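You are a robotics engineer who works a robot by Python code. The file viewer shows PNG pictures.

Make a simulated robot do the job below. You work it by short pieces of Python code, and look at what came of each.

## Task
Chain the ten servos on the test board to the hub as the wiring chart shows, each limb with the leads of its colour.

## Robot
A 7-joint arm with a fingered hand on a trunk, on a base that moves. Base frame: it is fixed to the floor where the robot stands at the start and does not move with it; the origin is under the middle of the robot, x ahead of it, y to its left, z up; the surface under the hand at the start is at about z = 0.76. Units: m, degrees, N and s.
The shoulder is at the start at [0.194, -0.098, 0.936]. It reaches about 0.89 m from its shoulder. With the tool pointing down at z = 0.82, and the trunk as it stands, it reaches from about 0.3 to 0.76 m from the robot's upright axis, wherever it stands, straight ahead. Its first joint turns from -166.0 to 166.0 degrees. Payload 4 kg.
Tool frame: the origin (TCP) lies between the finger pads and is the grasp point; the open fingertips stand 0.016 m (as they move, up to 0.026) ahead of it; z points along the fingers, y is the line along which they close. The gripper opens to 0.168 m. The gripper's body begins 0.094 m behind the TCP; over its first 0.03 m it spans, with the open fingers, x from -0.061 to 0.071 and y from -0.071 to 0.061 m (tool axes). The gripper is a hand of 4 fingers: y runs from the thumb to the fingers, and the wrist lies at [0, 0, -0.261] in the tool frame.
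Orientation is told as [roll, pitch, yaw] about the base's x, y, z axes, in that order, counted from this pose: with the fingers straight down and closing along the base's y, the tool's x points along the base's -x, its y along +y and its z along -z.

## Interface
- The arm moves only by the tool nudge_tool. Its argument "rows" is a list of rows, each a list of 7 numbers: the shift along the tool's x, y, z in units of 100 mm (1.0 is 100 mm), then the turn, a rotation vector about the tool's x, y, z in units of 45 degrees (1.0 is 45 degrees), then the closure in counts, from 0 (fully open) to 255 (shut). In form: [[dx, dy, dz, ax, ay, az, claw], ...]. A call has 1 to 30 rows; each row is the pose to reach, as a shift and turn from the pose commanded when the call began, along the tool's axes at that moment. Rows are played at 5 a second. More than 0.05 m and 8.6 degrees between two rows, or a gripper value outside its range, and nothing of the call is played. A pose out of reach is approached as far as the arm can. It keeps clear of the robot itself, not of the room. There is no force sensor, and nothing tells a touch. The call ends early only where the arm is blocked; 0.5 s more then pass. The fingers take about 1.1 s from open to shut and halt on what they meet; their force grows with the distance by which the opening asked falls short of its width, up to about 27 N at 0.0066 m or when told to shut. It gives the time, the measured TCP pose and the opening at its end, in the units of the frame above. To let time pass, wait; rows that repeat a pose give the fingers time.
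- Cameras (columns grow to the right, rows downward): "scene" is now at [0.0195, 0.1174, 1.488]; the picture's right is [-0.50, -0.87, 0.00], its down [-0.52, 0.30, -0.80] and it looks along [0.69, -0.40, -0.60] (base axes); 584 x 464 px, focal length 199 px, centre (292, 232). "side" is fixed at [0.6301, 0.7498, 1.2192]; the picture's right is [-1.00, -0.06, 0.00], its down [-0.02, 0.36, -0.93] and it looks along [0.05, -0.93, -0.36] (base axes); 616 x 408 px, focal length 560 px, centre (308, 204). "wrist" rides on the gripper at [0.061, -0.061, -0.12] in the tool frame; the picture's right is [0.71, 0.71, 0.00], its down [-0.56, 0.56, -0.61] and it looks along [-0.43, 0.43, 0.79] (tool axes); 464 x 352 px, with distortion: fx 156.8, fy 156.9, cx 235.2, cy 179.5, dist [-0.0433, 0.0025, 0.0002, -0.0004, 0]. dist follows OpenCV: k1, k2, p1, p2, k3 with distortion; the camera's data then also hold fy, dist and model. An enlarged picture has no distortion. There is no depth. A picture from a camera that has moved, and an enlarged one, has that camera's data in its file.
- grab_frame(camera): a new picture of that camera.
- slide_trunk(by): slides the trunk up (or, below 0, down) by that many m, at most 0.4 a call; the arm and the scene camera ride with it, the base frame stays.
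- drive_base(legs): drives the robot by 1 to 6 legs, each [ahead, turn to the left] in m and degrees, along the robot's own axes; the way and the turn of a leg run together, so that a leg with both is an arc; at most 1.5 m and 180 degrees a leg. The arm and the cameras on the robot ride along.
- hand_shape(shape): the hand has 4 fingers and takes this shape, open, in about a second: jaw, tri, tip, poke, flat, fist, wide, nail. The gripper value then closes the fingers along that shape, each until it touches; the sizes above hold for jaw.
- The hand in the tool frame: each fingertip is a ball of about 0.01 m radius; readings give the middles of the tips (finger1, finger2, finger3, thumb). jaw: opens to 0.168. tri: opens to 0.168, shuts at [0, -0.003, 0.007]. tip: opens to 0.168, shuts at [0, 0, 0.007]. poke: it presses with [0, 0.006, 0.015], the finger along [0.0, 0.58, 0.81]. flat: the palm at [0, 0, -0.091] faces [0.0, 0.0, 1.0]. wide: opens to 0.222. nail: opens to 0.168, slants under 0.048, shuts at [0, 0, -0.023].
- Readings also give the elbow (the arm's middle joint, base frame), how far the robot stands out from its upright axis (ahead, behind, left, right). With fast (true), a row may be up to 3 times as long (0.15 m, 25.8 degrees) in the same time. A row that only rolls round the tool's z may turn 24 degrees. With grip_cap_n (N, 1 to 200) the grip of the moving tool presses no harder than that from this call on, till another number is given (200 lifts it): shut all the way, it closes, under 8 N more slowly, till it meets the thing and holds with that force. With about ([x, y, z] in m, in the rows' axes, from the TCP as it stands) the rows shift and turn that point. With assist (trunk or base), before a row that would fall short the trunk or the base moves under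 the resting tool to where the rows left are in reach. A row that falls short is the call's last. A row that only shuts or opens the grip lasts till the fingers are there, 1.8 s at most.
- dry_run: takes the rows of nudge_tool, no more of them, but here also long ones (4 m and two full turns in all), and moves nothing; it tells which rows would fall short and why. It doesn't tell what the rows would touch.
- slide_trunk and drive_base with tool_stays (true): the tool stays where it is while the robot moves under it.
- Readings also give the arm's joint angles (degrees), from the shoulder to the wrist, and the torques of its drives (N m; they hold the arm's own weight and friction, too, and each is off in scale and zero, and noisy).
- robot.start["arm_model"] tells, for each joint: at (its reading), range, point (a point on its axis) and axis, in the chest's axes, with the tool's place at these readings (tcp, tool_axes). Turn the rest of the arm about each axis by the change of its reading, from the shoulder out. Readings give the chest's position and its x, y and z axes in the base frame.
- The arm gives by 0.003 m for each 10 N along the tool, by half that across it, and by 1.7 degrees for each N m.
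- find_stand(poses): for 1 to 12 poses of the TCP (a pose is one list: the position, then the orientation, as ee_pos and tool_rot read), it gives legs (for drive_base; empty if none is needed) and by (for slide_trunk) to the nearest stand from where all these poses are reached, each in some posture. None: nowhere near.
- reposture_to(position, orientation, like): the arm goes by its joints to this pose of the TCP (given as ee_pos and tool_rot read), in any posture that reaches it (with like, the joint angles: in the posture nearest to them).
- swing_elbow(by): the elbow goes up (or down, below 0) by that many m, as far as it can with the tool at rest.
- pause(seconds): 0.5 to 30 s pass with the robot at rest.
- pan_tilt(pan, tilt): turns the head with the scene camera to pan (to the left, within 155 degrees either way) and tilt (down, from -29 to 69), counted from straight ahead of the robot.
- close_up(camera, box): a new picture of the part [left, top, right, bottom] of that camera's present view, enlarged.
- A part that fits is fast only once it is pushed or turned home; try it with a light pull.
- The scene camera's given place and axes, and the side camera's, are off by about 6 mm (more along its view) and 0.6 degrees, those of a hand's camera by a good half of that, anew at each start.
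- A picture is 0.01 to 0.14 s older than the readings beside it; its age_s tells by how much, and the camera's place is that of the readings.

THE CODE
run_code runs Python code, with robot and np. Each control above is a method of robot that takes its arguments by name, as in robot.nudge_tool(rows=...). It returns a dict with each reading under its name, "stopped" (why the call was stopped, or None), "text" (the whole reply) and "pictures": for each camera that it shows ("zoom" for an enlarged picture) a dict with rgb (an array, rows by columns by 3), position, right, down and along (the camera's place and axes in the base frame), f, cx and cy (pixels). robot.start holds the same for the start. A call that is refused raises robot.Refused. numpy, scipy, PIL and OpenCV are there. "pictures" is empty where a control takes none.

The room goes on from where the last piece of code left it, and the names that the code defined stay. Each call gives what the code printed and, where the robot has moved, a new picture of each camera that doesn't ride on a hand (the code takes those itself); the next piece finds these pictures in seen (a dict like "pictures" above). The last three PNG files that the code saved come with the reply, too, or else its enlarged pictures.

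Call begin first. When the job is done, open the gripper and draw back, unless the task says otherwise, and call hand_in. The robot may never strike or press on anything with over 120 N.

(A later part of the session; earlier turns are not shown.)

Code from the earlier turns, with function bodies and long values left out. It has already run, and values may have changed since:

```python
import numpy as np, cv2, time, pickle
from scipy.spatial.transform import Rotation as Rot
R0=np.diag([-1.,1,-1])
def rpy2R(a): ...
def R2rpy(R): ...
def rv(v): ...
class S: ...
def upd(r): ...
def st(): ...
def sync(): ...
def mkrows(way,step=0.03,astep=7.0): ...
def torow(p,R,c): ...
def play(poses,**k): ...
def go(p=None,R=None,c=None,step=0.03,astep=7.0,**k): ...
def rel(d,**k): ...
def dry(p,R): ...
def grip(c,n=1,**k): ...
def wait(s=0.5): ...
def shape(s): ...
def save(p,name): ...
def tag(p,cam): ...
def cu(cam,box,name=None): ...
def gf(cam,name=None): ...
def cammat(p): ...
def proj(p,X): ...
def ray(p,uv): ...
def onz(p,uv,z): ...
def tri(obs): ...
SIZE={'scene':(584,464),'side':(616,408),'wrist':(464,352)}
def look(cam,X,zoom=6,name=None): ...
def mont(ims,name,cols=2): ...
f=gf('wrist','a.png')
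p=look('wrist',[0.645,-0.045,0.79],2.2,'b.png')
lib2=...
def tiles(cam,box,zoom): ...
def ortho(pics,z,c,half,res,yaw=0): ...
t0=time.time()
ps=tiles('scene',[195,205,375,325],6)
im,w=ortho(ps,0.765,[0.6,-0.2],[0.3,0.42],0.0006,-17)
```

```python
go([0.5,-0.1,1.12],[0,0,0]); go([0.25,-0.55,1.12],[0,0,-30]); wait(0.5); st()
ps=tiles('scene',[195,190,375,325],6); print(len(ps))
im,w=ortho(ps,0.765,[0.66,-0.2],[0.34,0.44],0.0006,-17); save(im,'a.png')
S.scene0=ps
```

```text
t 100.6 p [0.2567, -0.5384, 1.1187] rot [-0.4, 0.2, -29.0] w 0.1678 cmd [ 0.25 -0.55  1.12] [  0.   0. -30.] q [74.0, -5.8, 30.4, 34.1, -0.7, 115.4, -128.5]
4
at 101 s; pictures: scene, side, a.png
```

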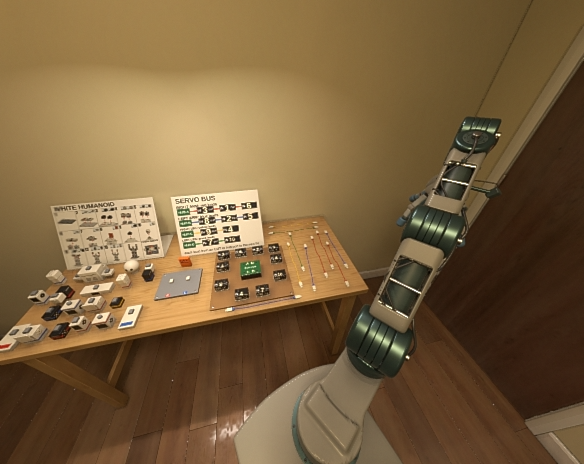

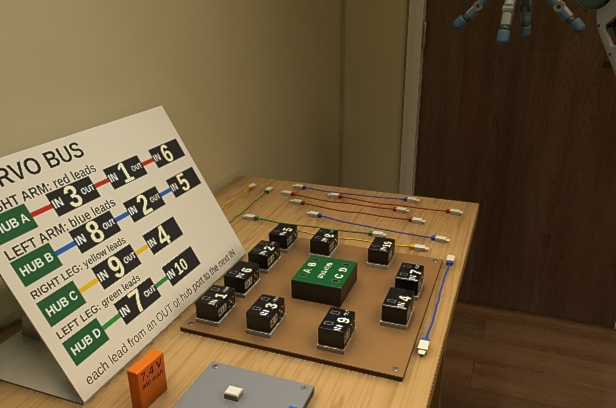

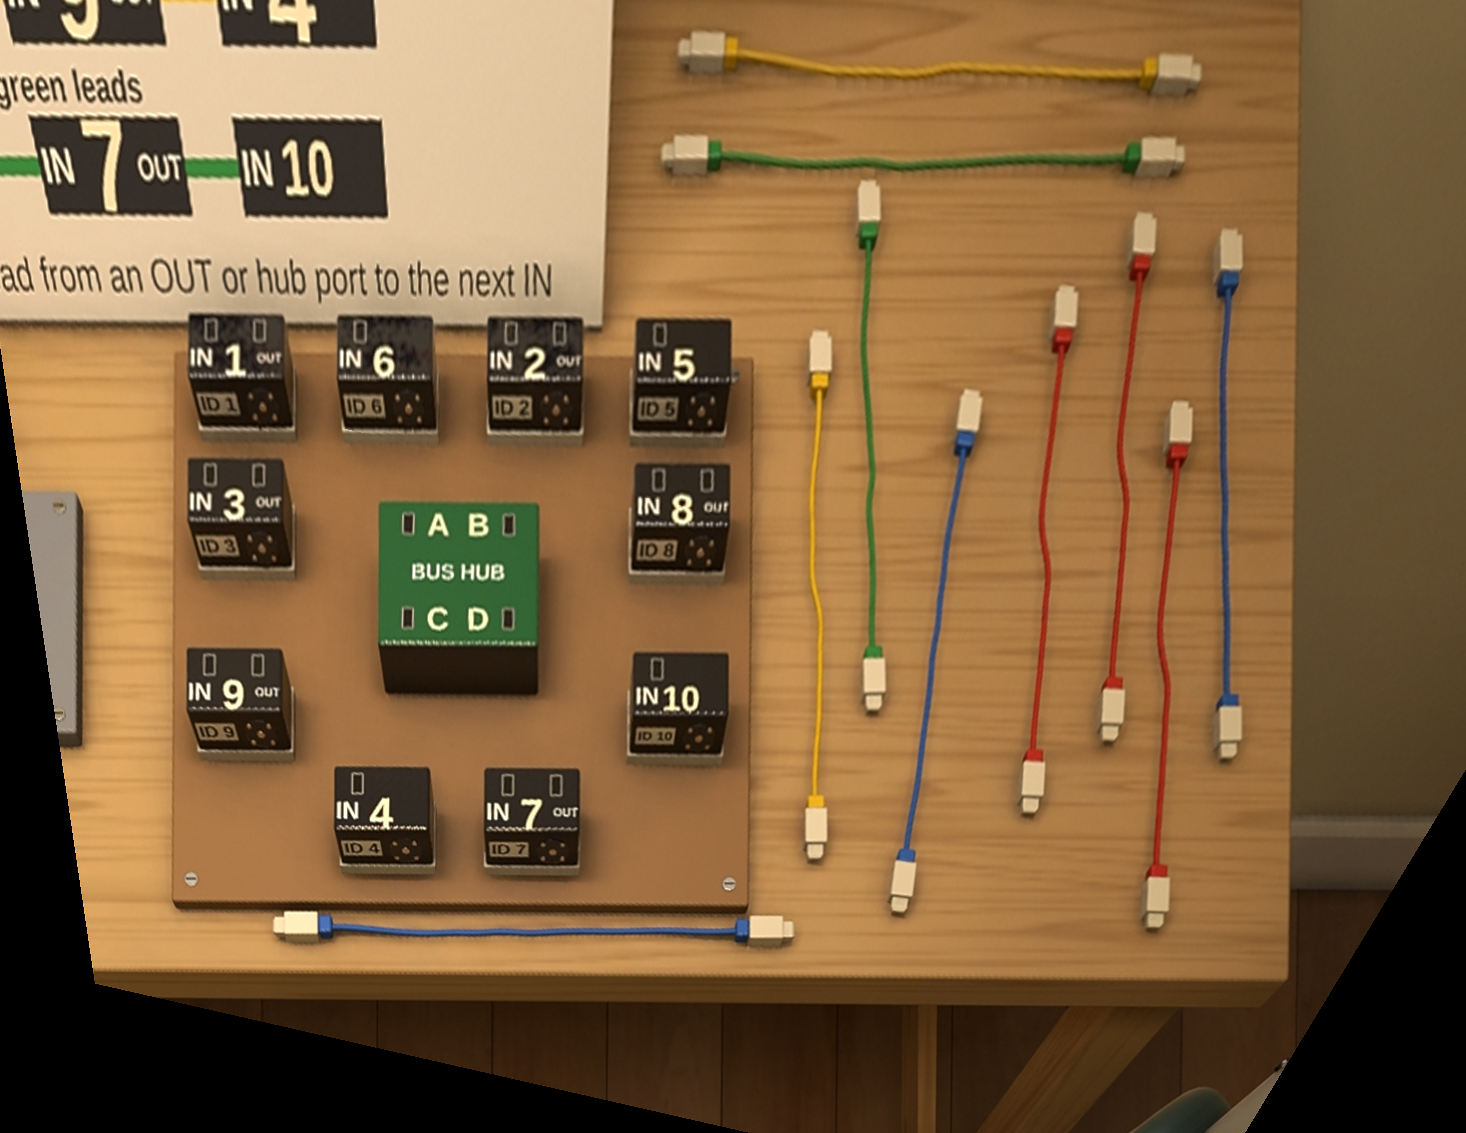

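```python
go([0.45,-0.3,1.02],[0,0,-17]); go([0.60,-0.06,0.90],[0,0,-17]); wait(0.5); st()
f=gf('wrist','a.png')
p=look('wrist',[0.64,-0.05,0.805],3,'b.png')
p=look('wrist',[0.53,-0.04,0.805],6,'c.png')
print(p['rgb'].shape,p['f'])
```

```text
t 106.7 p [0.5999, -0.0413, 0.8983] rot [-0.3, 0.0, -16.5] w 0.1678 cmd [ 0.6  -0.06  0.9 ] [  0.   0. -17.] q [22.5, -26.1, 18.0, 98.6, 0.5, 63.5, -70.5]
(354, 464, 3) 898.4
at 107 s; pictures: scene, side, a.png, b.png, c.png
```

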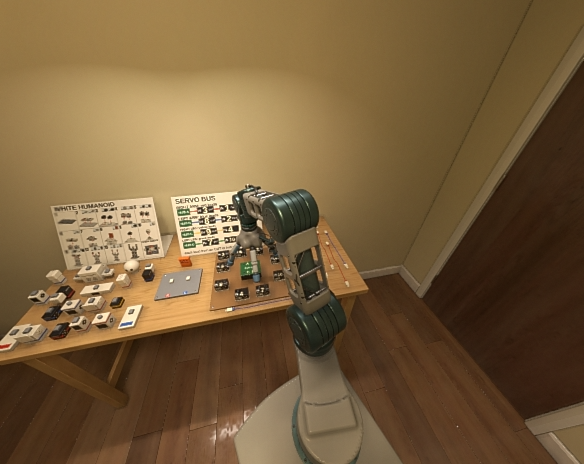

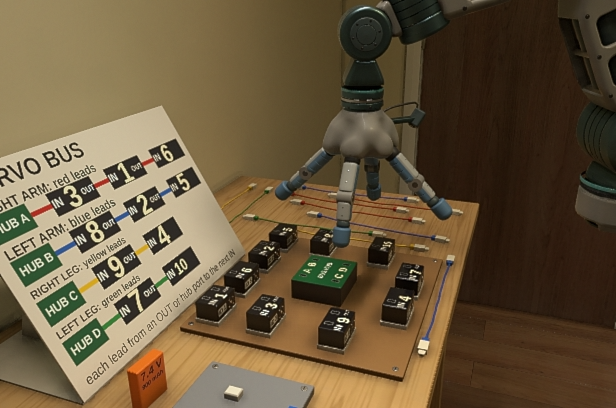

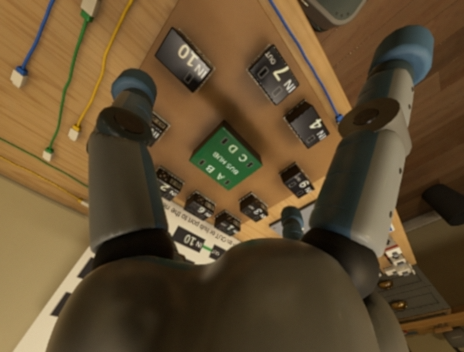

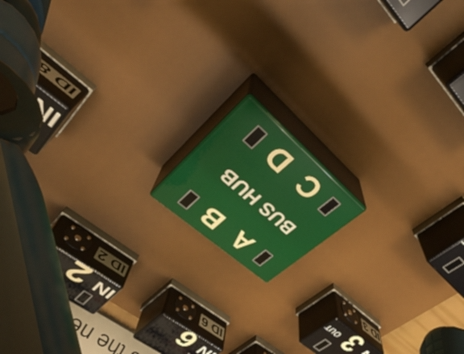

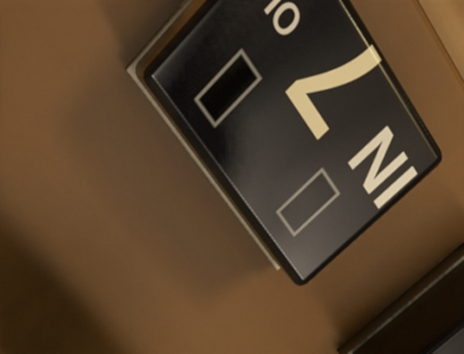

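```python
sync(); S.cR=rpy2R([-0.3,0,-16.5])
pw=look('wrist',[0.64,-0.05,0.805],3)
psd=cu('side',[280,240,383,308])
W_=dict(A=(262,258),B=(189,200),C=(329,206),D=(255,136)); S_=dict(A=(139,211),B=(213,118),C=(331,245),D=(397,149))
sc_px=dict(A=(408,524),B=(508,524),C=(407,618),D=(508,619),i3=(210,474),o3=(259,475),i1=(211,329),o1=(260,329),i6=(360,330),i8=(659,479),o8=(707,480),i2=(511,332),o2=(560,332),i5=(660,334),i9=(209,664),o9=(258,664),i4=(357,783),i7=(507,784),o7=(556,785),i10=(657,668))
_,wf=ortho([],0.765,[0.66,-0.2],[0.34,0.44],0.0006,-17)
sc0=S.scene0[0]
for k in 'ABCD':
    uv=proj(sc0,wf(*sc_px[k]))
    print(k,tri([(pw,W_[k]),(psd,S_[k])]),tri([(sc0,uv),(psd,S_[k])]))
p=look('wrist',[0.53,-0.04,0.805],6)
for k,u in dict(i7=(308,202),o7=(228,88)).items(): print(k,tri([(p,u),(sc0,proj(sc0,wf(*sc_px[k])))]))
ps=tiles('side',[185,215,440,360],5); mont(ps,'a.png',3); S.side0=ps
```

```text
A (array([ 0.6801, -0.0139,  0.8068]), [0.0005139835107631904, 0.0005139835107632804]) (array([ 0.6837, -0.0085,  0.8152]), [0.00584373775995281, 0.005843737759952752])
B (array([ 0.6631, -0.0667,  0.8072]), [0.0007700542767976917, 0.0007700542767977319]) (array([ 0.6671, -0.0615,  0.8154]), [0.005882649319640444, 0.005882649319640655])
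C (array([0.6302, 0.0017, 0.807 ]), [0.0008098668245764196, 0.0008098668245765749]) (array([0.6345, 0.0073, 0.8152]), [0.005474845430383576, 0.005474845430383535])
D (array([ 0.6132, -0.0516,  0.8071]), [0.0008401432253865745, 0.0008401432253865514]) (array([ 0.6177, -0.0463,  0.815 ]), [0.005522628431159129, 0.0055226284311589305])
i7 (array([ 0.5275, -0.0239,  0.8224]), [0.004916282405896795, 0.004916282405896913])
o7 (array([ 0.5192, -0.0488,  0.8239]), [0.0038902589877322703, 0.003890258987732235])
at 107 s; pictures: a.png
```

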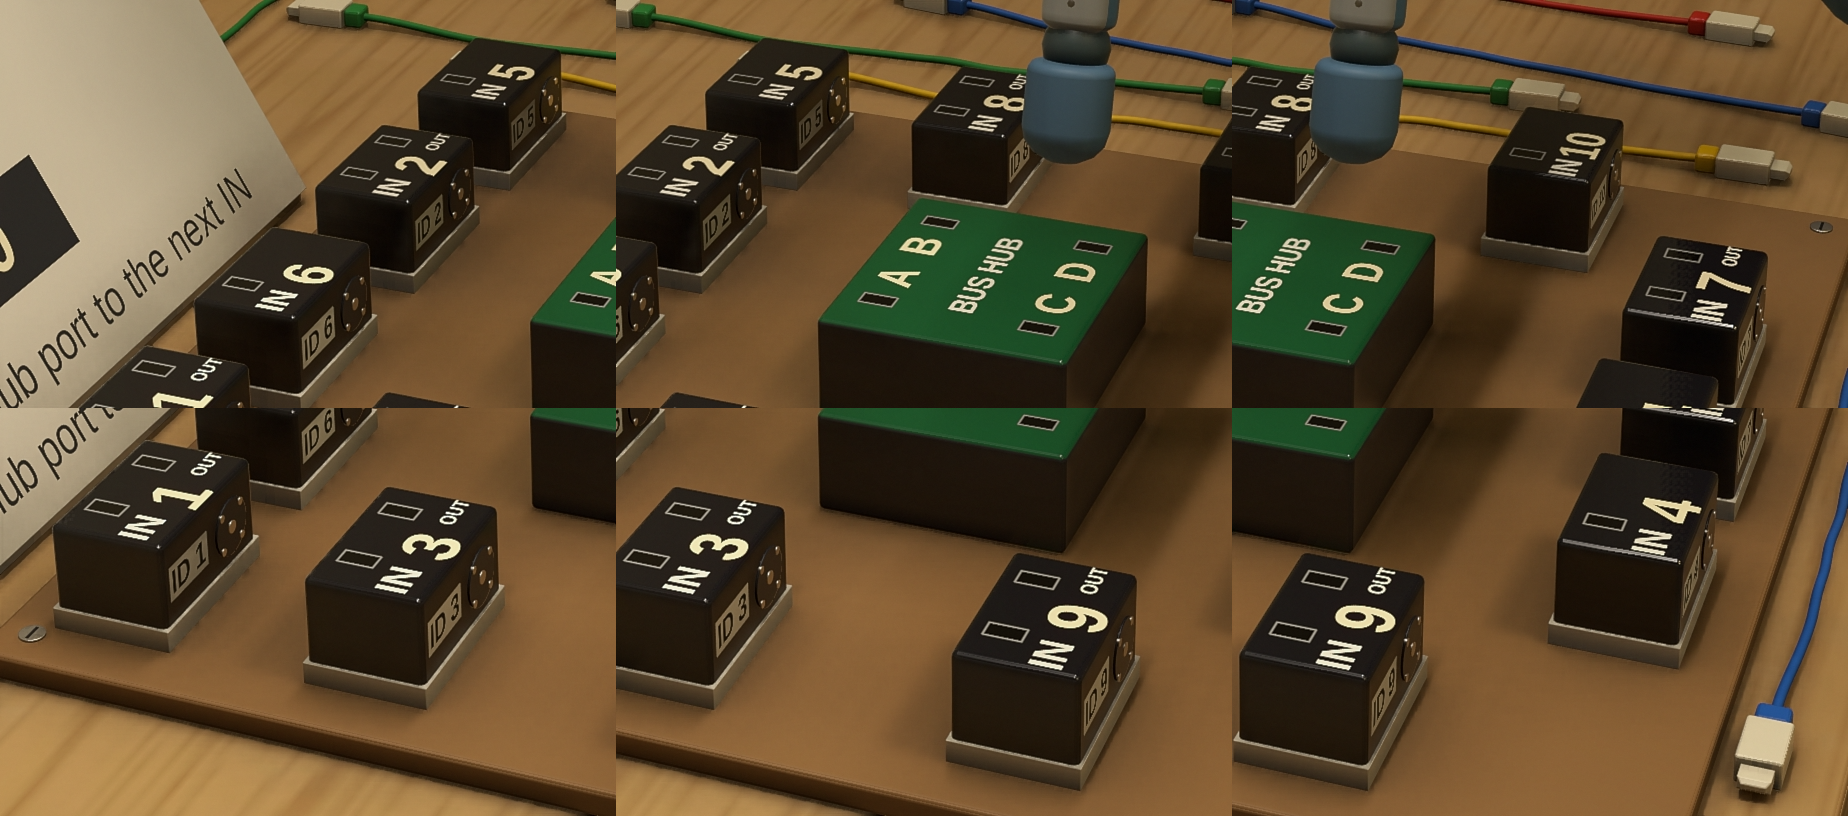

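```python
lib3=r'''
def tag(p,cam):
    p=dict(p); p['cam']=cam; p['tp']=S.p.copy(); p['tR']=S.R.copy(); p['cx']-=0.5; p['cy']-=0.5
    p['raw']=(np.array(p['position']),cammat(p),p['f'],p.get('fy'))
    return fixcam(p)
S.cal={}
def fixcam(p):
    pos,M,f,fy=p['raw']; U,_,Vt=np.linalg.svd(M); M=U@Vt
    c=S.cal.get(p['cam'])
    if c is not None:
        pos=pos+M.T@c[:3]; M=Rot.from_rotvec(c[3:6]).as_matrix()@M; p['f']=f*(1+c[6])
        if fy is not None: p['fy']=fy*(1+c[6])
    p['position']=pos; p['right'],p['down'],p['along']=M
    return p
def rect_t(a,b,res,n):
    g=(np.arange(2*n+1)-n)*res; V,U=np.meshgrid(g,g,indexing='ij')
    d=np.maximum(np.abs(V)-a,np.abs(U)-b)
    return np.exp(-(d/0.00045)**2).astype(np.float32)
S.pa,S.pb=0.0057,0.0029; S.byaw=-17.2
def find_port(pics,X,rad=0.008):
    res=0.0001; n=80; h=rad+n*res
    im,w=ortho(pics,X[2],X,[h,h],res,S.byaw); g=im.min(2).astype(np.float32)
    g=cv2.GaussianBlur(g,(0,0),2)-cv2.GaussianBlur(g,(0,0),9)
    T=rect_t(S.pa,S.pb,res,n); T=cv2.GaussianBlur(T,(0,0),1)-cv2.GaussianBlur(T,(0,0),9); T=T[8:-8,35:-35]
    m=cv2.matchTemplate(g,T,cv2.TM_CCOEFF_NORMED); _,sc,_,(u,v)=cv2.minMaxLoc(m)
    du=dv=0
    if 0<u<m.shape[1]-1 and 0<v<m.shape[0]-1:
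        du=0.5*(m[v,u-1]-m[v,u+1])/(m[v,u-1]-2*m[v,u]+m[v,u+1]); dv=0.5*(m[v-1,u]-m[v+1,u])/(m[v-1,u]-2*m[v,u]+m[v+1,u])
    return w(u+du+(T.shape[1]-1)/2,v+dv+(T.shape[0]-1)/2),sc,im
def zoomat(f,X,zoom):
    cam=f['cam']; u=proj(f,X); W,H=SIZE[cam]; w,h=W/zoom,H/zoom
    l=np.clip(u[0]-w/2,0,W-w); t=np.clip(u[1]-h/2,0,H-h)
    return cu(cam,[l,t,l+w,t+h])
'''
open('lib3.py','w').write(lib3); exec(lib3)
for ps,cam in((S.scene0,'scene'),(S.side0,'side')):
    for i in range(len(ps)): ps[i]=tag(ps[i],cam)
P={k:onz(sc0,proj(sc0,wf(*v)),0.807) for k,v in sc_px.items()}
off=np.array([0.6801,-0.0139,0.807])-P['A']; print(off)
Psc=dict(P); P={k:v+off for k,v in P.items()}
ims=[]
for k in P:
    X,s,im=find_port(S.side0,P[k]); X2,s2,im2=find_port(S.scene0,Psc[k]); print(k,P[k],(X-P[k])*1e3,round(s,2),(X2-Psc[k])*1e3,round(s2,2)); ims.append(im)
X,s,im=find_port([p],P['i7']); print(X,s); ims.append(im)
X,s,im=find_port([p],P['o7']); print(X,s); ims.append(im)
mont(ims[-6:],'a.png',3)
```

```text
[-0.0195 -0.0011  0.    ]
A [ 0.6801 -0.0139  0.807 ] [ 0.305  -0.0675  0.    ] 0.84 [-0.2839 -0.2144  0.    ] 0.76
B [ 0.6636 -0.0679  0.807 ] [-0.0356  0.0732  0.    ] 0.82 [-1.0195 -0.2882  0.    ] 0.73
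C [0.6295 0.0022 0.807 ] [ 1.2877 -0.8748  0.    ] 0.84 [-0.4661 -0.4041  0.    ] 0.81
D [ 0.6122 -0.0523  0.807 ] [ 1.6046 -0.6063  0.    ] 0.83 [-0.3332 -0.0647  0.    ] 0.74
i3 [0.7398 0.0849 0.807 ] [-1.5001  0.1205  0.    ] 0.87 [-0.7663 -0.1436  0.    ] 0.71
o3 [0.7312 0.0585 0.807 ] [-0.9491  0.4438  0.    ] 0.86 [-0.3961  0.1317  0.    ] 0.73
i1 [0.818  0.0604 0.807 ] [-3.6554  1.3023  0.    ] 0.86 [-1.1676  0.1037  0.    ] 0.67
o1 [0.8099 0.0339 0.807 ] [-3.6057  1.8098  0.    ] 0.85 [-1.3599  0.4991  0.    ] 0.7
i6 [ 0.7929 -0.02    0.807 ] [-3.2526  1.7444  0.    ] 0.85 [-1.4342  0.152   0.    ] 0.64
i8 [ 0.6629 -0.157   0.807 ] [0.2718 0.7784 0.    ] 0.79 [-1.0379  0.3991  0.    ] 0.69
o8 [ 0.6545 -0.1828  0.807 ] [0.5973 0.3928 0.    ] 0.77 [-0.777   0.1309  0.    ] 0.71
i2 [ 0.7668 -0.1013  0.807 ] [-2.3857  2.198   0.    ] 0.81 [-1.2052  0.2134  0.    ] 0.71
o2 [ 0.7587 -0.1278  0.807 ] [-2.3762  2.5811  0.    ] 0.81 [-1.3715  0.5697  0.    ] 0.68
i5 [ 0.7411 -0.1815  0.807 ] [-1.5449  2.132   0.    ] 0.78 [-0.8667  0.207   0.    ] 0.65
i9 [0.6373 0.1168 0.807 ] [ 0.9547 -1.0456  0.    ] 0.88 [-0.7712 -0.1593  0.    ] 0.78
o9 [0.6292 0.0903 0.807 ] [ 0.9164 -0.5781  0.    ] 0.87 [-0.8825  0.2518  0.    ] 0.78
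i4 [0.5486 0.0565 0.807 ] [ 2.519  -1.7739  0.    ] 0.86 [-0.622  -0.2503  0.    ] 0.87
i7 [ 0.5232 -0.0245  0.807 ] [ 2.373 -2.134  0.   ] 0.84 [-0.9175 -0.2629  0.    ] 0.82
o7 [ 0.5146 -0.0508  0.807 ] [ 2.8015 -1.9701  0.    ] 0.83 [-0.5093  0.0499  0.    ] 0.8
i10 [ 0.5611 -0.1247  0.807 ] [ 1.5851 -1.2165  0.    ] 0.81 [-0.9712  0.1281  0.    ] 0.75
[ 0.5252 -0.0242  0.807 ] 0.8868129253387451
[ 0.5171 -0.0498  0.807 ] 0.8967532515525818
at 107 s; pictures: a.png
```

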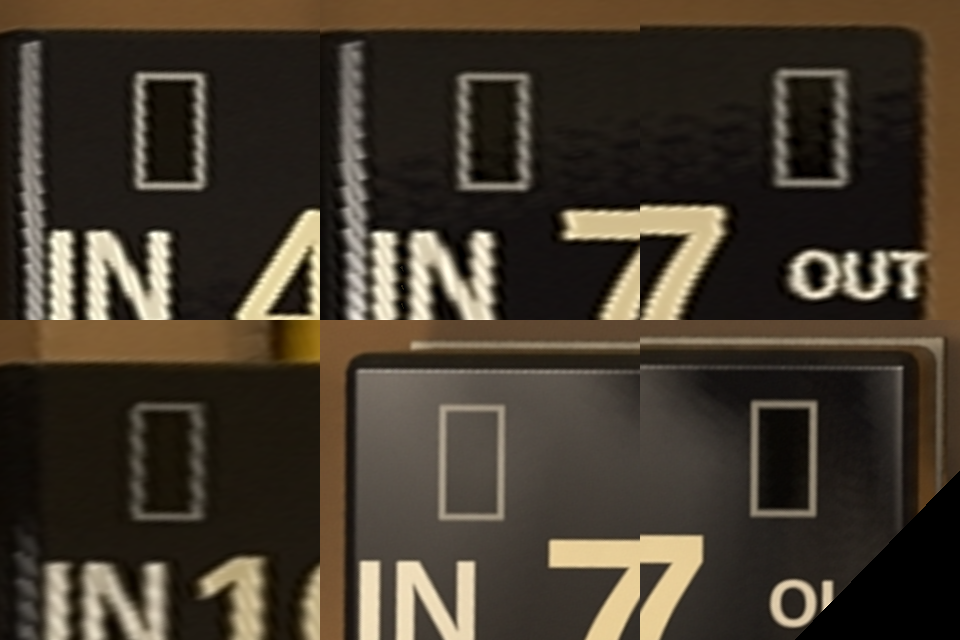

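```python
for k in P: P[k]=find_port(S.side0,P[k])[0]
S.views=[]
def collect(zoom=4):
    wait(0.5); f=gf('wrist'); obs={}; pics=[]
    for k,X in P.items():
        u=proj(f,X); d=(X-f['position'])@f['along']
        if d<0.03 or not(30<u[0]<434 and 15<u[1]<235): continue
        if (u[0]<165 and u[1]>65+max(0,90-u[0])*3) or (u[0]>315 and u[1]>20): continue
        inn=[q for q in pics if (np.abs(proj(q,X)-[232,176])<[170,120]).all()]
        if not inn: pics.append(zoomat(f,X,zoom)); inn=[pics[-1]]
        Y,s,_=find_port(inn[:1],X)
        if s>0.72: obs[k]=(inn[0],proj(inn[0],Y),s)
    S.views.append(dict(obs=obs,p=S.p.copy(),R=S.R.copy(),cp=S.cp.copy(),cR=S.cR.copy(),raw=f['raw']))
    print(S.p,R2rpy(S.R).round(1),(S.p-S.cp)*1e3,(R2rpy(S.R)-R2rpy(S.cR)).round(2),len(pics),list(obs))
t0=time.time()
for p_,r_ in [([0.60,-0.04,0.9],[0,0,-17]),([0.66,-0.04,0.87],[0,0,-17]),([0.66,0.05,0.87],[0,0,-40]),([0.66,0.02,0.88],[0,0,-107]),([0.62,-0.1,0.87],[0,0,-107]),([0.55,-0.05,0.95],[0,0,-107]),([0.58,-0.03,0.88],[0,0,-150]),([0.56,-0.03,0.88],[0,0,-197])]:
    go(p_,r_); collect()
print(time.time()-t0); st()
```

```text
[ 0.6003 -0.0394  0.8995] [  0.1  -0.1 -16.5] [ 0.3  0.6 -0.5] [ 0.1 -0.1  0.5] 8 ['A', 'B', 'C', 'D', 'i3', 'o3', 'o1', 'i6', 'i2', 'i9', 'o9', 'i4', 'i7', 'o7', 'i10']
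[ 0.661  -0.0401  0.8692] [  0.1  -0.1 -16.5] [ 1.  -0.1 -0.8] [ 0.1 -0.1  0.5] 5 ['A', 'B', 'C', 'D', 'i3', 'o3', 'i1', 'o1', 'i6', 'i2']
[0.6595 0.0499 0.8697] [  0.2   0.2 -39.7] [-0.5 -0.1 -0.3] [0.2 0.2 0.3] 8 ['A', 'C', 'i3', 'o3', 'i1', 'o1', 'i6', 'o8', 'i9', 'o9', 'i4', 'i10']
[0.6609 0.0209 0.8806] [   0.2    0.1 -106.7] [0.9 0.9 0.6] [0.2 0.1 0.3] 7 ['A', 'B', 'C', 'D', 'i3', 'o3', 'i6', 'i8', 'o8', 'i2', 'o2', 'i5']
[ 0.6202 -0.0992  0.8693] [   0.2    0.1 -106.7] [ 0.2  0.8 -0.7] [0.2 0.1 0.3] 6 ['B', 'C', 'D', 'i8', 'o8', 'o2', 'i5', 'i7', 'o7', 'i10']
[ 0.5502 -0.0509  0.9488] [   0.2    0.1 -106.7] [ 0.2 -0.9 -1.2] [0.2 0.1 0.3] 6 ['A', 'B', 'C', 'D', 'i8', 'o8', 'i2', 'o2', 'i5', 'i7', 'o7', 'i10']
[ 0.5814 -0.0311  0.8789] [  -0.1    0.1 -149.7] [ 1.4 -1.1 -1.1] [-0.1  0.1  0.3] 7 ['A', 'B', 'C', 'D', 'i8', 'o8', 'i4', 'i7', 'o7', 'i10']
[ 0.5598 -0.0311  0.8794] [ -0.2   0.2 163.4] [-0.2 -1.1 -0.6] [-0.2  0.2  0.4] 7 ['A', 'B', 'D', 'o9', 'i4', 'i7', 'o7', 'i10']
48.753437519073486
t 122.9 p [0.5598, -0.0311, 0.8794] rot [-0.2, 0.2, 163.4] w 0.1678 cmd [ 0.56 -0.03  0.88] [  0.   0. 163.] q [-2.6, 9.3, 9.1, 114.4, -0.3, 56.2, 100.2]
at 123 s; pictures: scene, side, 224_zoom.png, 225_zoom.png, 226_zoom.png
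```

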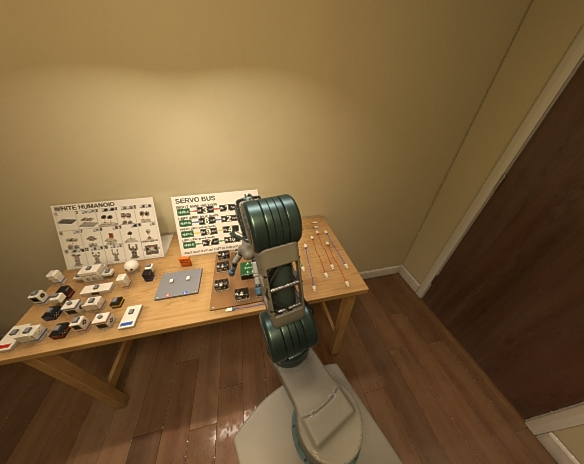

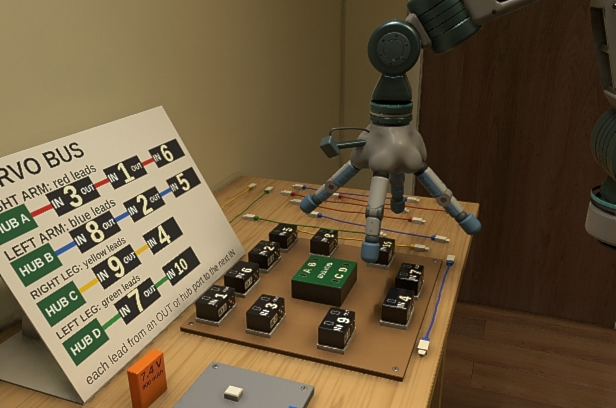

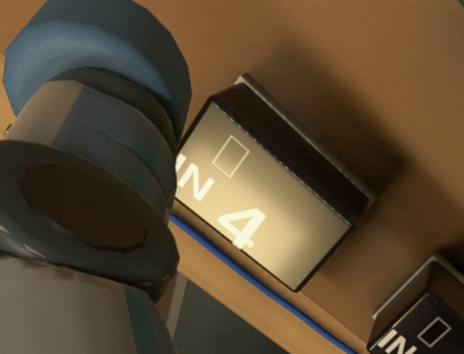

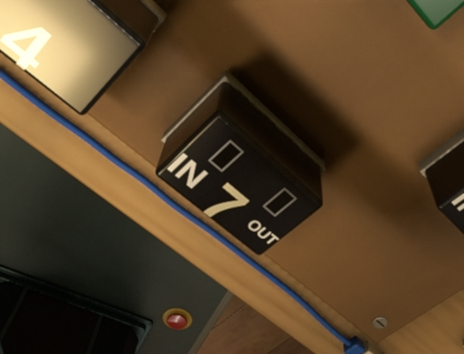

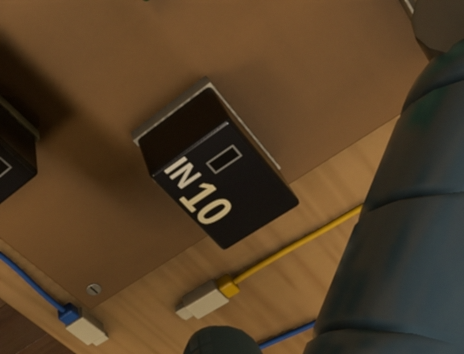

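```python
for p_,r_ in [([0.6,-0.04,0.94],[0,0,-107]),([0.6,-0.04,0.94],[25,0,-107]),([0.6,-0.04,0.94],[-20,0,-107]),([0.6,-0.04,0.95],[0,25,-107]),([0.6,-0.04,0.95],[0,-25,-107]),([0.6,-0.04,0.95],[0,-25,-17])]:
    go(p_,r_); collect()
go([0.6,-0.04,0.95],[0,0,-17])
from scipy.optimize import least_squares
keys=list(P)
fixed=[]
for ps,PP in((S.side0,P),(S.scene0,Psc)):
    for k in keys:
        Y,s,_=find_port(ps,PP[k]); q=max(ps,key=lambda q:-np.abs((proj(q,Y)-np.array(q['rgb'].shape[1::-1])/2)/q['rgb'].shape[1::-1]).max())
        fixed.append((k,q,proj(q,Y)))
def camx(q,c,e=None):
    pos,M,f,fy=q['raw']; U,_,Vt=np.linalg.svd(M); M=U@Vt
    pos=pos+M.T@c[:3]; M=Rot.from_rotvec(c[3:6]).as_matrix()@M
    if e is not None: pos=pos+e[:3]; M=M@Rot.from_rotvec(e[3:]).as_matrix().T
    return pos,M,f*(1+c[6])
def pj(q,cm,X):
    pos,M,f=cm; c=M@(X-pos); return c[:2]/c[2]*f+[q['cx'],q['cy']]
nv=len(S.views)
def unpack(x):
    X={k:np.array([x[2*i],x[2*i+1],x[41] if k in 'ABCD' else x[40]]) for i,k in enumerate(keys)}
    return X,dict(wrist=x[42:49],side=x[49:56],scene=x[56:63]),x[63:].reshape(-1,6)
def resid(x,det=False):
    X,C,E=unpack(x); r=[]
    for v,e in zip(S.views,E):
        for k,(q,uv,s) in v['obs'].items(): r+=list((pj(q,camx(q,C['wrist'],e),X[k])-uv)/0.4)
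    n1=len(r)
    for k,q,uv in fixed: r+=list((pj(q,camx(q,C[q['cam']]),X[k])-uv)/0.4)
    n2=len(r)
    for e in E: r+=list(e[:3]/0.0007)+list(e[3:]/0.002)
    for c in C.values(): r+=list(c[:3]/0.008)+list(c[3:6]/0.012)+[c[6]/0.005]
    r=np.array(r)
    if det: print('rms px',r[:n1].std()*.4,r[n1:n2].std()*.4,np.abs(r[:n2]).max()*.4)
    return r
x0=np.r_[np.ravel([P[k][:2] for k in keys]),0.807,0.807,np.zeros(21+6*nv)]
sol=least_squares(resid,x0,loss='soft_l1',x_scale=0.001); resid(sol.x,True)
X,C,E=unpack(sol.x)
for k,c in C.items(): print(k,c[:3]*1e3,np.degrees(c[3:6]),c[6])
print(np.c_[E[:,:3]*1e3,np.degrees(E[:,3:])].round(2))
ang=np.degrees(np.arctan2(*(X['i1']-X['i9'])[1::-1])); print(ang,np.degrees(np.arctan2(*(X['i1']-X['i5'])[1::-1]))-90)
c0=np.mean([X[k] for k in 'ABCD'],0); print(c0)
for k in keys: print(k,X[k],(rv([0,0,-ang])@(X[k]-c0)*1e3).round(2))
```

```text
[ 0.6005 -0.0393  0.9397] [   0.     0.3 -106.6] [ 0.5  0.7 -0.3] [0.  0.3 0.4] 7 ['A', 'B', 'C', 'D', 'i8', 'o8', 'i2', 'o2', 'i5', 'o9', 'i4', 'i7', 'o7', 'i10']
[ 0.6006 -0.0402  0.9404] [  25.1    0.3 -106.5] [ 0.6 -0.2  0.4] [0.1 0.3 0.5] 5 ['A', 'B', 'C', 'D', 'o3', 'i6', 'i8', 'o8', 'i2', 'o2', 'i5']
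[ 0.5998 -0.0403  0.9401] [ -19.9    0.4 -106.7] [-0.2 -0.3  0.1] [0.1 0.4 0.3] 7 ['A', 'B', 'C', 'D', 'i8', 'o8', 'i4', 'i7', 'o7', 'i10']
[ 0.6001 -0.0411  0.9491] [   0.1   25.3 -106.7] [ 0.1 -1.1 -0.9] [0.1 0.3 0.3] 9 ['A', 'B', 'C', 'D', 'i3', 'o3', 'o1', 'i6', 'i8', 'o8', 'i2', 'o2', 'i5', 'i9', 'o9', 'i4', 'i7', 'i10']
[ 0.5996 -0.0402  0.95  ] [  -0.1  -23.9 -106.7] [-0.4 -0.2  0. ] [-0.1  1.1  0.3] 6 ['B', 'C', 'D', 'i8', 'i2', 'o2', 'i5', 'i7', 'o7']
[ 0.6005 -0.0407  0.9508] [  1.1 -25.  -17.3] [ 0.5 -0.7  0.8] [ 1.1  0.  -0.3] 7 ['A', 'B', 'C', 'D', 'o3', 'i6', 'i8', 'o8', 'i2', 'o2', 'i5', 'o9', 'i7', 'o7', 'i10']
rms px 0.09142574675446337 0.07140908170956571 0.8543845434159607
wrist [-0.1489  1.8738  3.3905] [-0.0102 -0.0241  0.0029] 0.00010064072700443582
side [ 0.375   1.6316 -1.4421] [ 0.1781  0.2099 -0.3544] -9.354976269340083e-05
scene [0.6913 5.6976 0.1786] [ 0.4087 -0.1646  0.2158] 0.0008018776145559689
[[ 0.49  0.58 -0.37  0.04  0.05 -0.01]
 [-0.01  0.26  0.56 -0.01  0.01 -0.04]
 [-0.21 -0.04 -0.12  0.02  0.    0.13]
 [ 0.02 -0.07 -0.34 -0.05  0.05  0.01]
 [-1.19 -0.31 -0.02 -0.05 -0.02  0.01]
 [-0.16 -0.29 -0.13 -0.01 -0.01 -0.11]
 [ 1.    0.36  0.14  0.03 -0.03  0.04]
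 [ 0.48 -0.33 -0.51 -0.02 -0.03  0.06]
 [ 0.03  0.3  -0.22  0.05  0.01 -0.11]
 [-0.02  0.16  0.04 -0.01  0.01 -0.01]
 [-0.02 -0.59  1.08 -0.08  0.01  0.05]
 [-0.12  0.17 -0.3   0.09 -0.    0.03]
 [ 0.02 -0.33  0.4  -0.05 -0.    0.03]
 [-0.3   0.08  0.31 -0.01 -0.02 -0.06]]
-17.452914332734796 -17.45341471536034
[ 0.6505 -0.0303  0.8032]
A [ 0.6838 -0.0113  0.8032] [26.07 28.07  0.  ]
B [ 0.6669 -0.0648  0.8032] [ 26.04 -28.04   0.  ]
C [0.634  0.0043 0.8032] [-26.06  28.06   0.  ]
D [ 0.6172 -0.0493  0.8032] [-26.05 -28.09   0.  ]
i3 [0.7418 0.0866 0.8032] [ 52.12 138.89   0.01]
o3 [0.7337 0.0607 0.8032] [ 52.14 111.81   0.01]
i1 [0.8183 0.0625 0.8032] [132.27 138.88   0.01]
o1 [0.8102 0.0367 0.8032] [132.27 111.82   0.01]
i6 [ 0.7934 -0.0169  0.8032] [132.31  55.68   0.01]
i8 [ 0.6667 -0.1525  0.8032] [  52.1  -111.73    0.01]
o8 [ 0.6585 -0.1783  0.8032] [  52.1  -138.77    0.01]
i2 [ 0.7681 -0.0971  0.8032] [132.26 -28.51   0.01]
o2 [ 0.76   -0.123   0.8032] [132.25 -55.58   0.01]
i5 [ 0.7431 -0.1765  0.8032] [ 132.26 -111.69    0.01]
i9 [0.6414 0.1182 0.8032] [-53.17 138.88   0.01]
o9 [0.6333 0.0923 0.8032] [-53.15 111.81   0.01]
i4 [0.5543 0.0583 0.8032] [-118.3    55.64    0.01]
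i7 [ 0.529  -0.0221  0.8032] [-118.3   -28.58    0.01]
o7 [ 0.5209 -0.0479  0.8032] [-118.29  -55.62    0.01]
i10 [ 0.5663 -0.121   0.8032] [ -53.12 -111.78    0.01]
at 142 s; pictures: scene, side, 284_zoom.png, 285_zoom.png, 286_zoom.png
```

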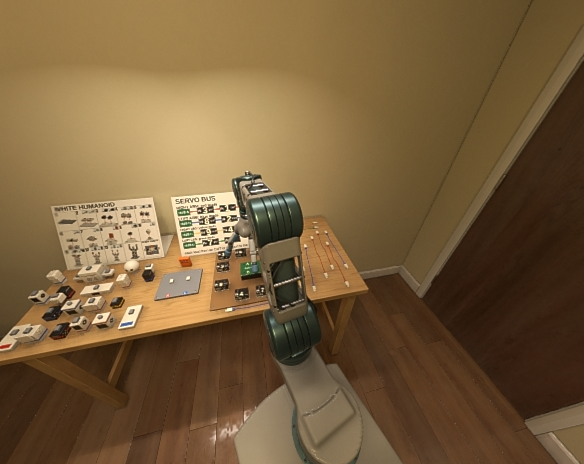

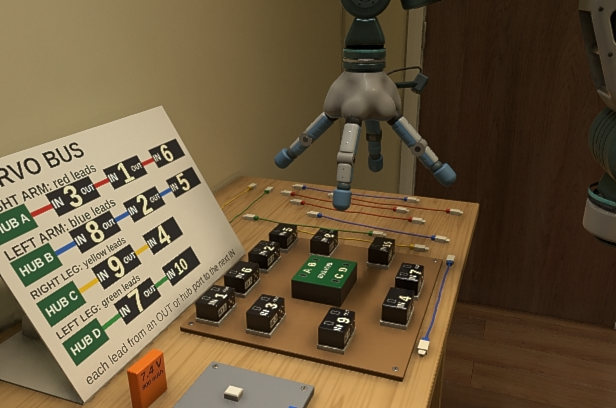

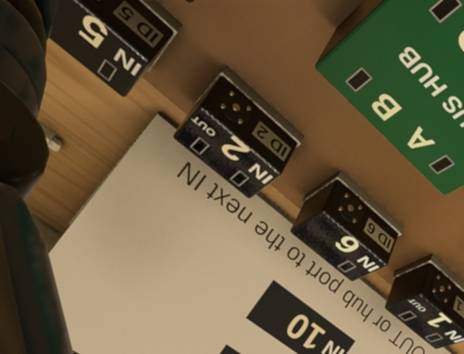

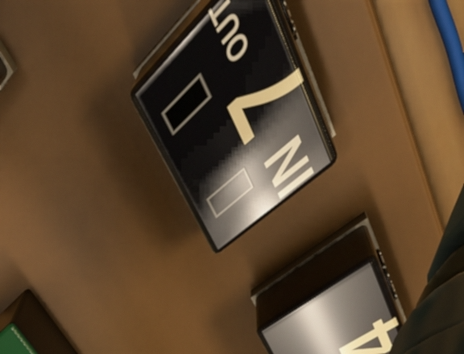

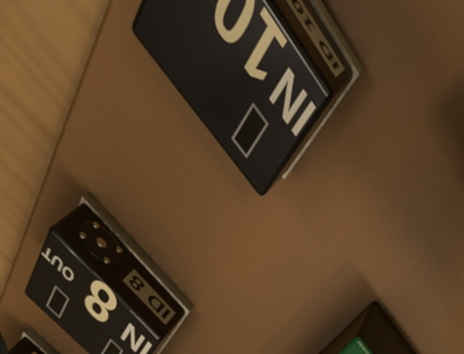

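```python
S.cal=C; P=X; S.byaw=ang; BR=rv([0,0,ang]); B0=np.array([c0[0],c0[1],0]); ZT=0.8032
def B(u,v,z): return B0+BR@np.array([u,v,z])
def toB(p): return (np.array(p)-B0)@BR
def RB(yaw=0,pitch=0,roll=0): return BR@rv([0,pitch,0])@rv([roll,0,0])@rv([0,0,yaw])@R0
pickle.dump(dict(cal=S.cal,P=P,ang=ang,c0=c0),open('cal.pkl','wb'))
for q in S.scene0+S.side0: fixcam(q)
im,w=ortho(S.scene0,0.765,B(0.05,-0.18,0),[0.3,0.4],0.0006,ang); save(im,'a.png')
print(toB(w(0,0)),toB(w(1000,1000)))
Y=onz(S.scene0[0],proj(sc0,wf(816,828)),0.765); print(Y,toB(Y))
go(Y+[0,0,0.12],RB(0)); wait(0.5); st()
a=look('wrist',Y,6); b=look('side',Y,6); mont([a,b],'b.png')
```

```text
[0.35  0.22  0.765] [-0.25  -0.38   0.765]
[ 0.4803 -0.1974  0.765 ] [-0.1122 -0.2105  0.765 ]
t 144.5 p [0.4807, -0.1963, 0.881] rot [1.2, -0.1, -16.8] w 0.1678 cmd [ 0.4803 -0.1974  0.885 ] [  0.    0.  -17.5] q [18.2, 12.0, 2.2, 123.0, -2.0, 55.0, -101.7]
at 145 s; pictures: scene, side, a.png, b.png
```

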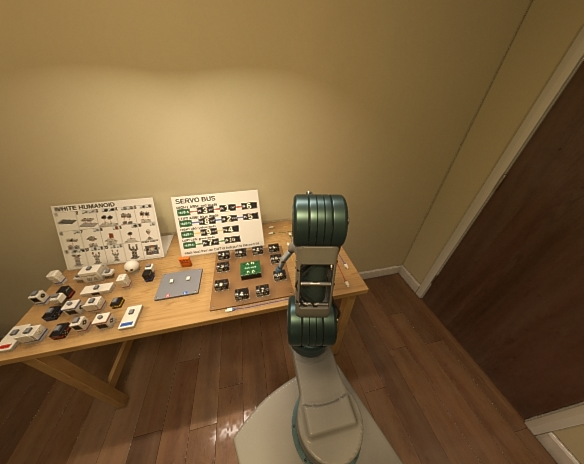

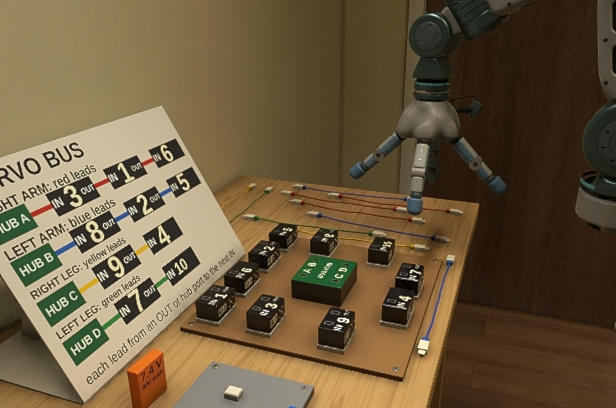

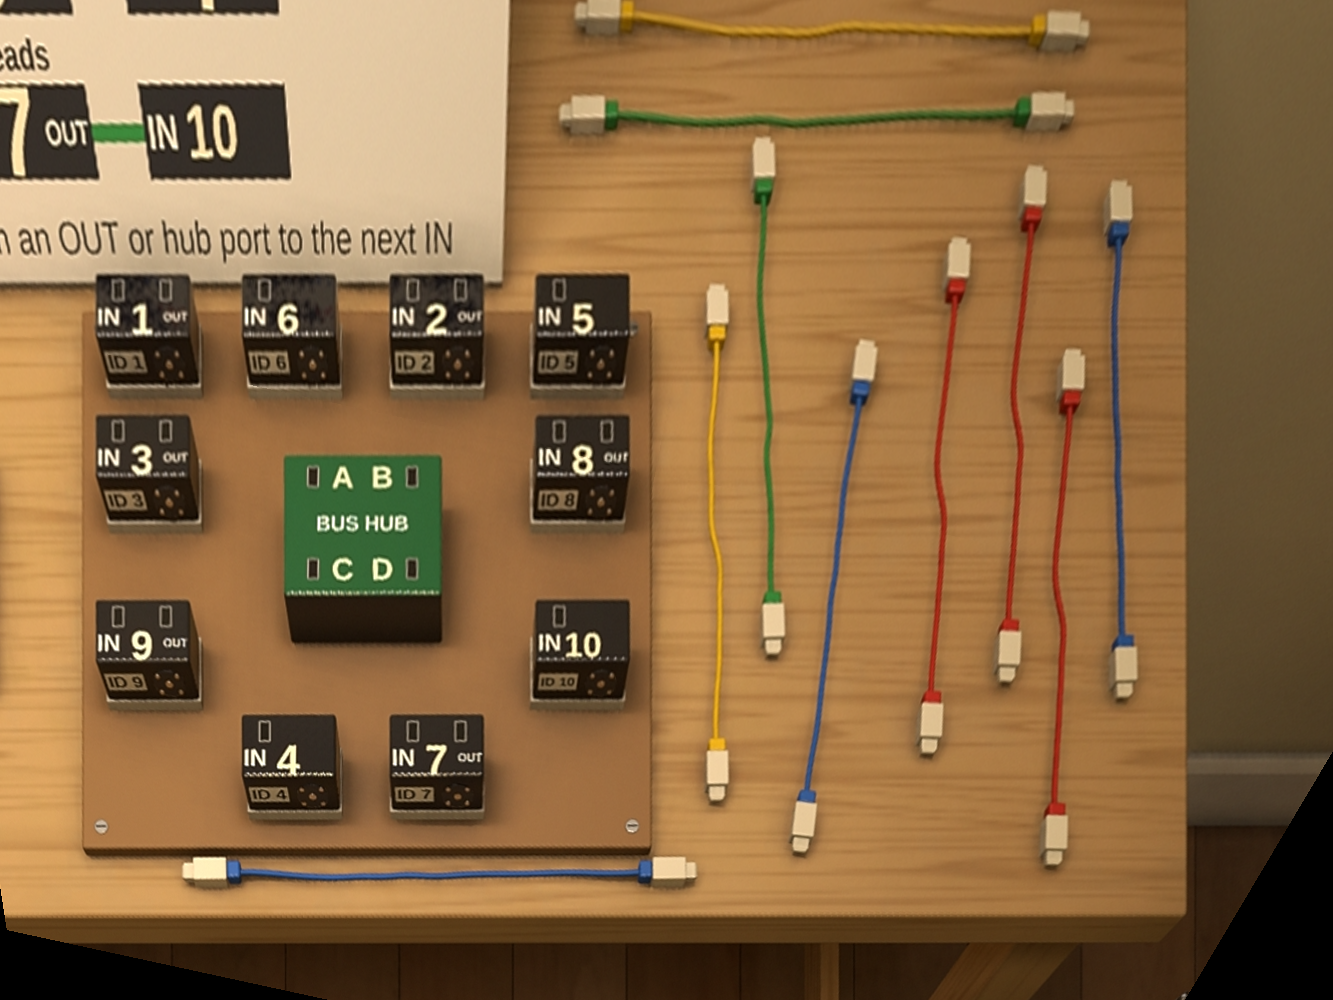

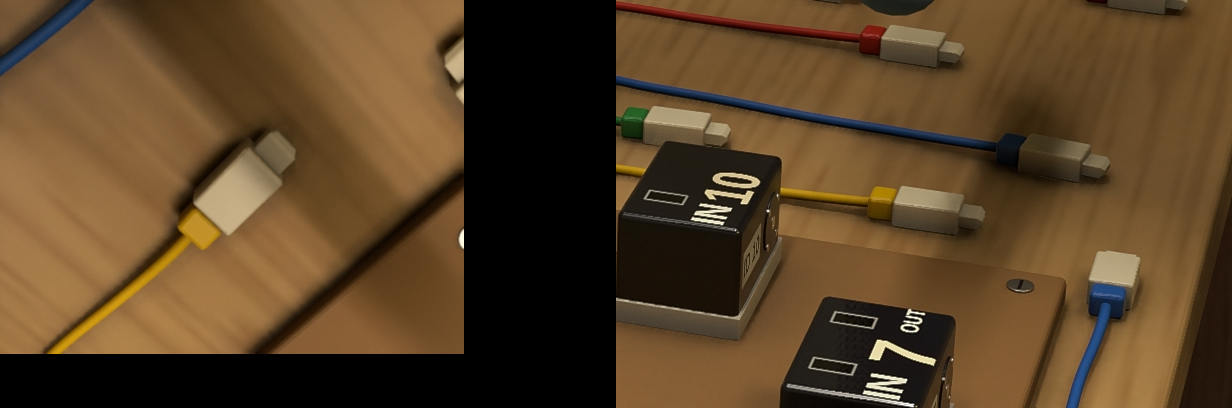

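```python
lib4=r'''
def B(u,v,z): return B0+BR@np.array([u,v,z])
def toB(p): return (np.array(p)-B0)@BR
def RB(yaw=0,pitch=0,roll=0): return BR@rv([0,pitch,0])@rv([roll,0,0])@rv([0,0,yaw])@R0
def angerr(Ra,Rb): return np.degrees(Rot.from_matrix(Ra@Rb.T).as_rotvec())
def goc(p=None,R=None,c=None,tol=0.0016,atol=0.25,**k):
    """move in free air and correct the bookkeeping by the readings"""
    p=S.cp.copy() if p is None else np.array(p,float); R=S.cR.copy() if R is None else (rpy2R(R) if np.size(R)==3 else R)
    r=go(p,R,c,**k)
    for i in range(3):
        if r.get('stopped'): return r
        r=wait(0.5)
        e=np.linalg.norm(S.p-p); a=np.linalg.norm(angerr(S.R,R))
        if e<tol and a<atol: return r
        if i==2: break
        if e>=tol: S.cp=S.p.copy()
        if a>=atol: S.cR=S.R.copy()
        r=go(p,R,c,**k)
    print('goc off',(S.p-p)*1e3,angerr(S.R,R)); return r
def sb():
    print('t',S.r['time'],'B',toB(S.p),'cmdB',toB(S.cp),'rotB',R2rpy(BR.T@S.R).round(1),'w',S.r['grip_width'],'q',S.r['joint angles'])
'''
open('lib4.py','w').write(lib4); exec(lib4)
goc(Y+[0,0,0.05],RB(0)); sb()
pa=look('wrist',Y,6); ps_=look('side',Y,6)
goc(Y+BR@[0.05,0.045,0.075],RB(0)); sb()
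pb=look('wrist',Y,6)
goc(Y+[0,0,0.075],RB(-90)); sb()
pc=look('wrist',Y,6)
mont([pa,pb,pc,ps_],'a.png')
for z in np.arange(0.754,0.766,0.001):
    A=[cv2.cvtColor(ortho([q],z,Y+BR@[0,-0.018,0],[0.012,0.008],0.0001,ang)[0],cv2.COLOR_RGB2GRAY).astype(np.float32) for q in (pa,pb,pc)]
    A=[cv2.GaussianBlur(a,(0,0),2)-cv2.GaussianBlur(a,(0,0),10) for a in A]
    print(round(z,4),np.corrcoef([a.ravel() for a in A])[[0,0,1],[1,2,2]])
```

```text
goc off [ 0.9772  0.1045 -0.5   ] [-0.2815 -0.2254 -0.3476]
t 148.3 B [-0.1113 -0.2101  0.8145] cmdB [-0.1122 -0.2105  0.815 ] rotB [-0.2 -0.3 -0.3] w 0.1678 q [17.7, 11.3, 10.9, 128.1, 0.2, 40.7, -101.4]
goc off [ 0.4825 -0.6278  1.3   ] [-0.2803 -0.2268  0.2524]
t 151.9 B [-0.0615 -0.1659  0.8413] cmdB [-0.0622 -0.1655  0.84  ] rotB [-0.2 -0.3  0.3] w 0.1678 q [13.5, 8.5, 15.3, 115.0, 0.3, 49.5, -95.0]
goc off [-0.2228 -0.6955  0.5   ] [-0.2207 -0.0357  0.1531]
t 157.5 B [-0.1122 -0.2112  0.8405] cmdB [-0.1122 -0.2105  0.84  ] rotB [  0.1  -0.2 -89.8] w 0.1678 q [6.2, 28.9, 9.2, 123.9, 0.1, 46.8, -17.8]
0.754 [-0.0543  0.0168 -0.0685]
0.755 [-0.0636  0.0824  0.1269]
0.756 [-0.0618  0.142   0.1591]
0.757 [-0.027   0.162   0.1966]
0.758 [0.0025 0.1409 0.246 ]
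0.759 [0.0417 0.123  0.3009]
0.76 [0.0873 0.1474 0.3205]
0.761 [0.1626 0.2044 0.3372]
0.762 [0.2366 0.2698 0.3005]
0.763 [0.2854 0.3071 0.2274]
0.764 [0.2936 0.3004 0.1586]
0.765 [0.283  0.2839 0.0809]
0.766 [0.2459 0.2885 0.0182]
at 157 s; pictures: scene, side, a.png
```

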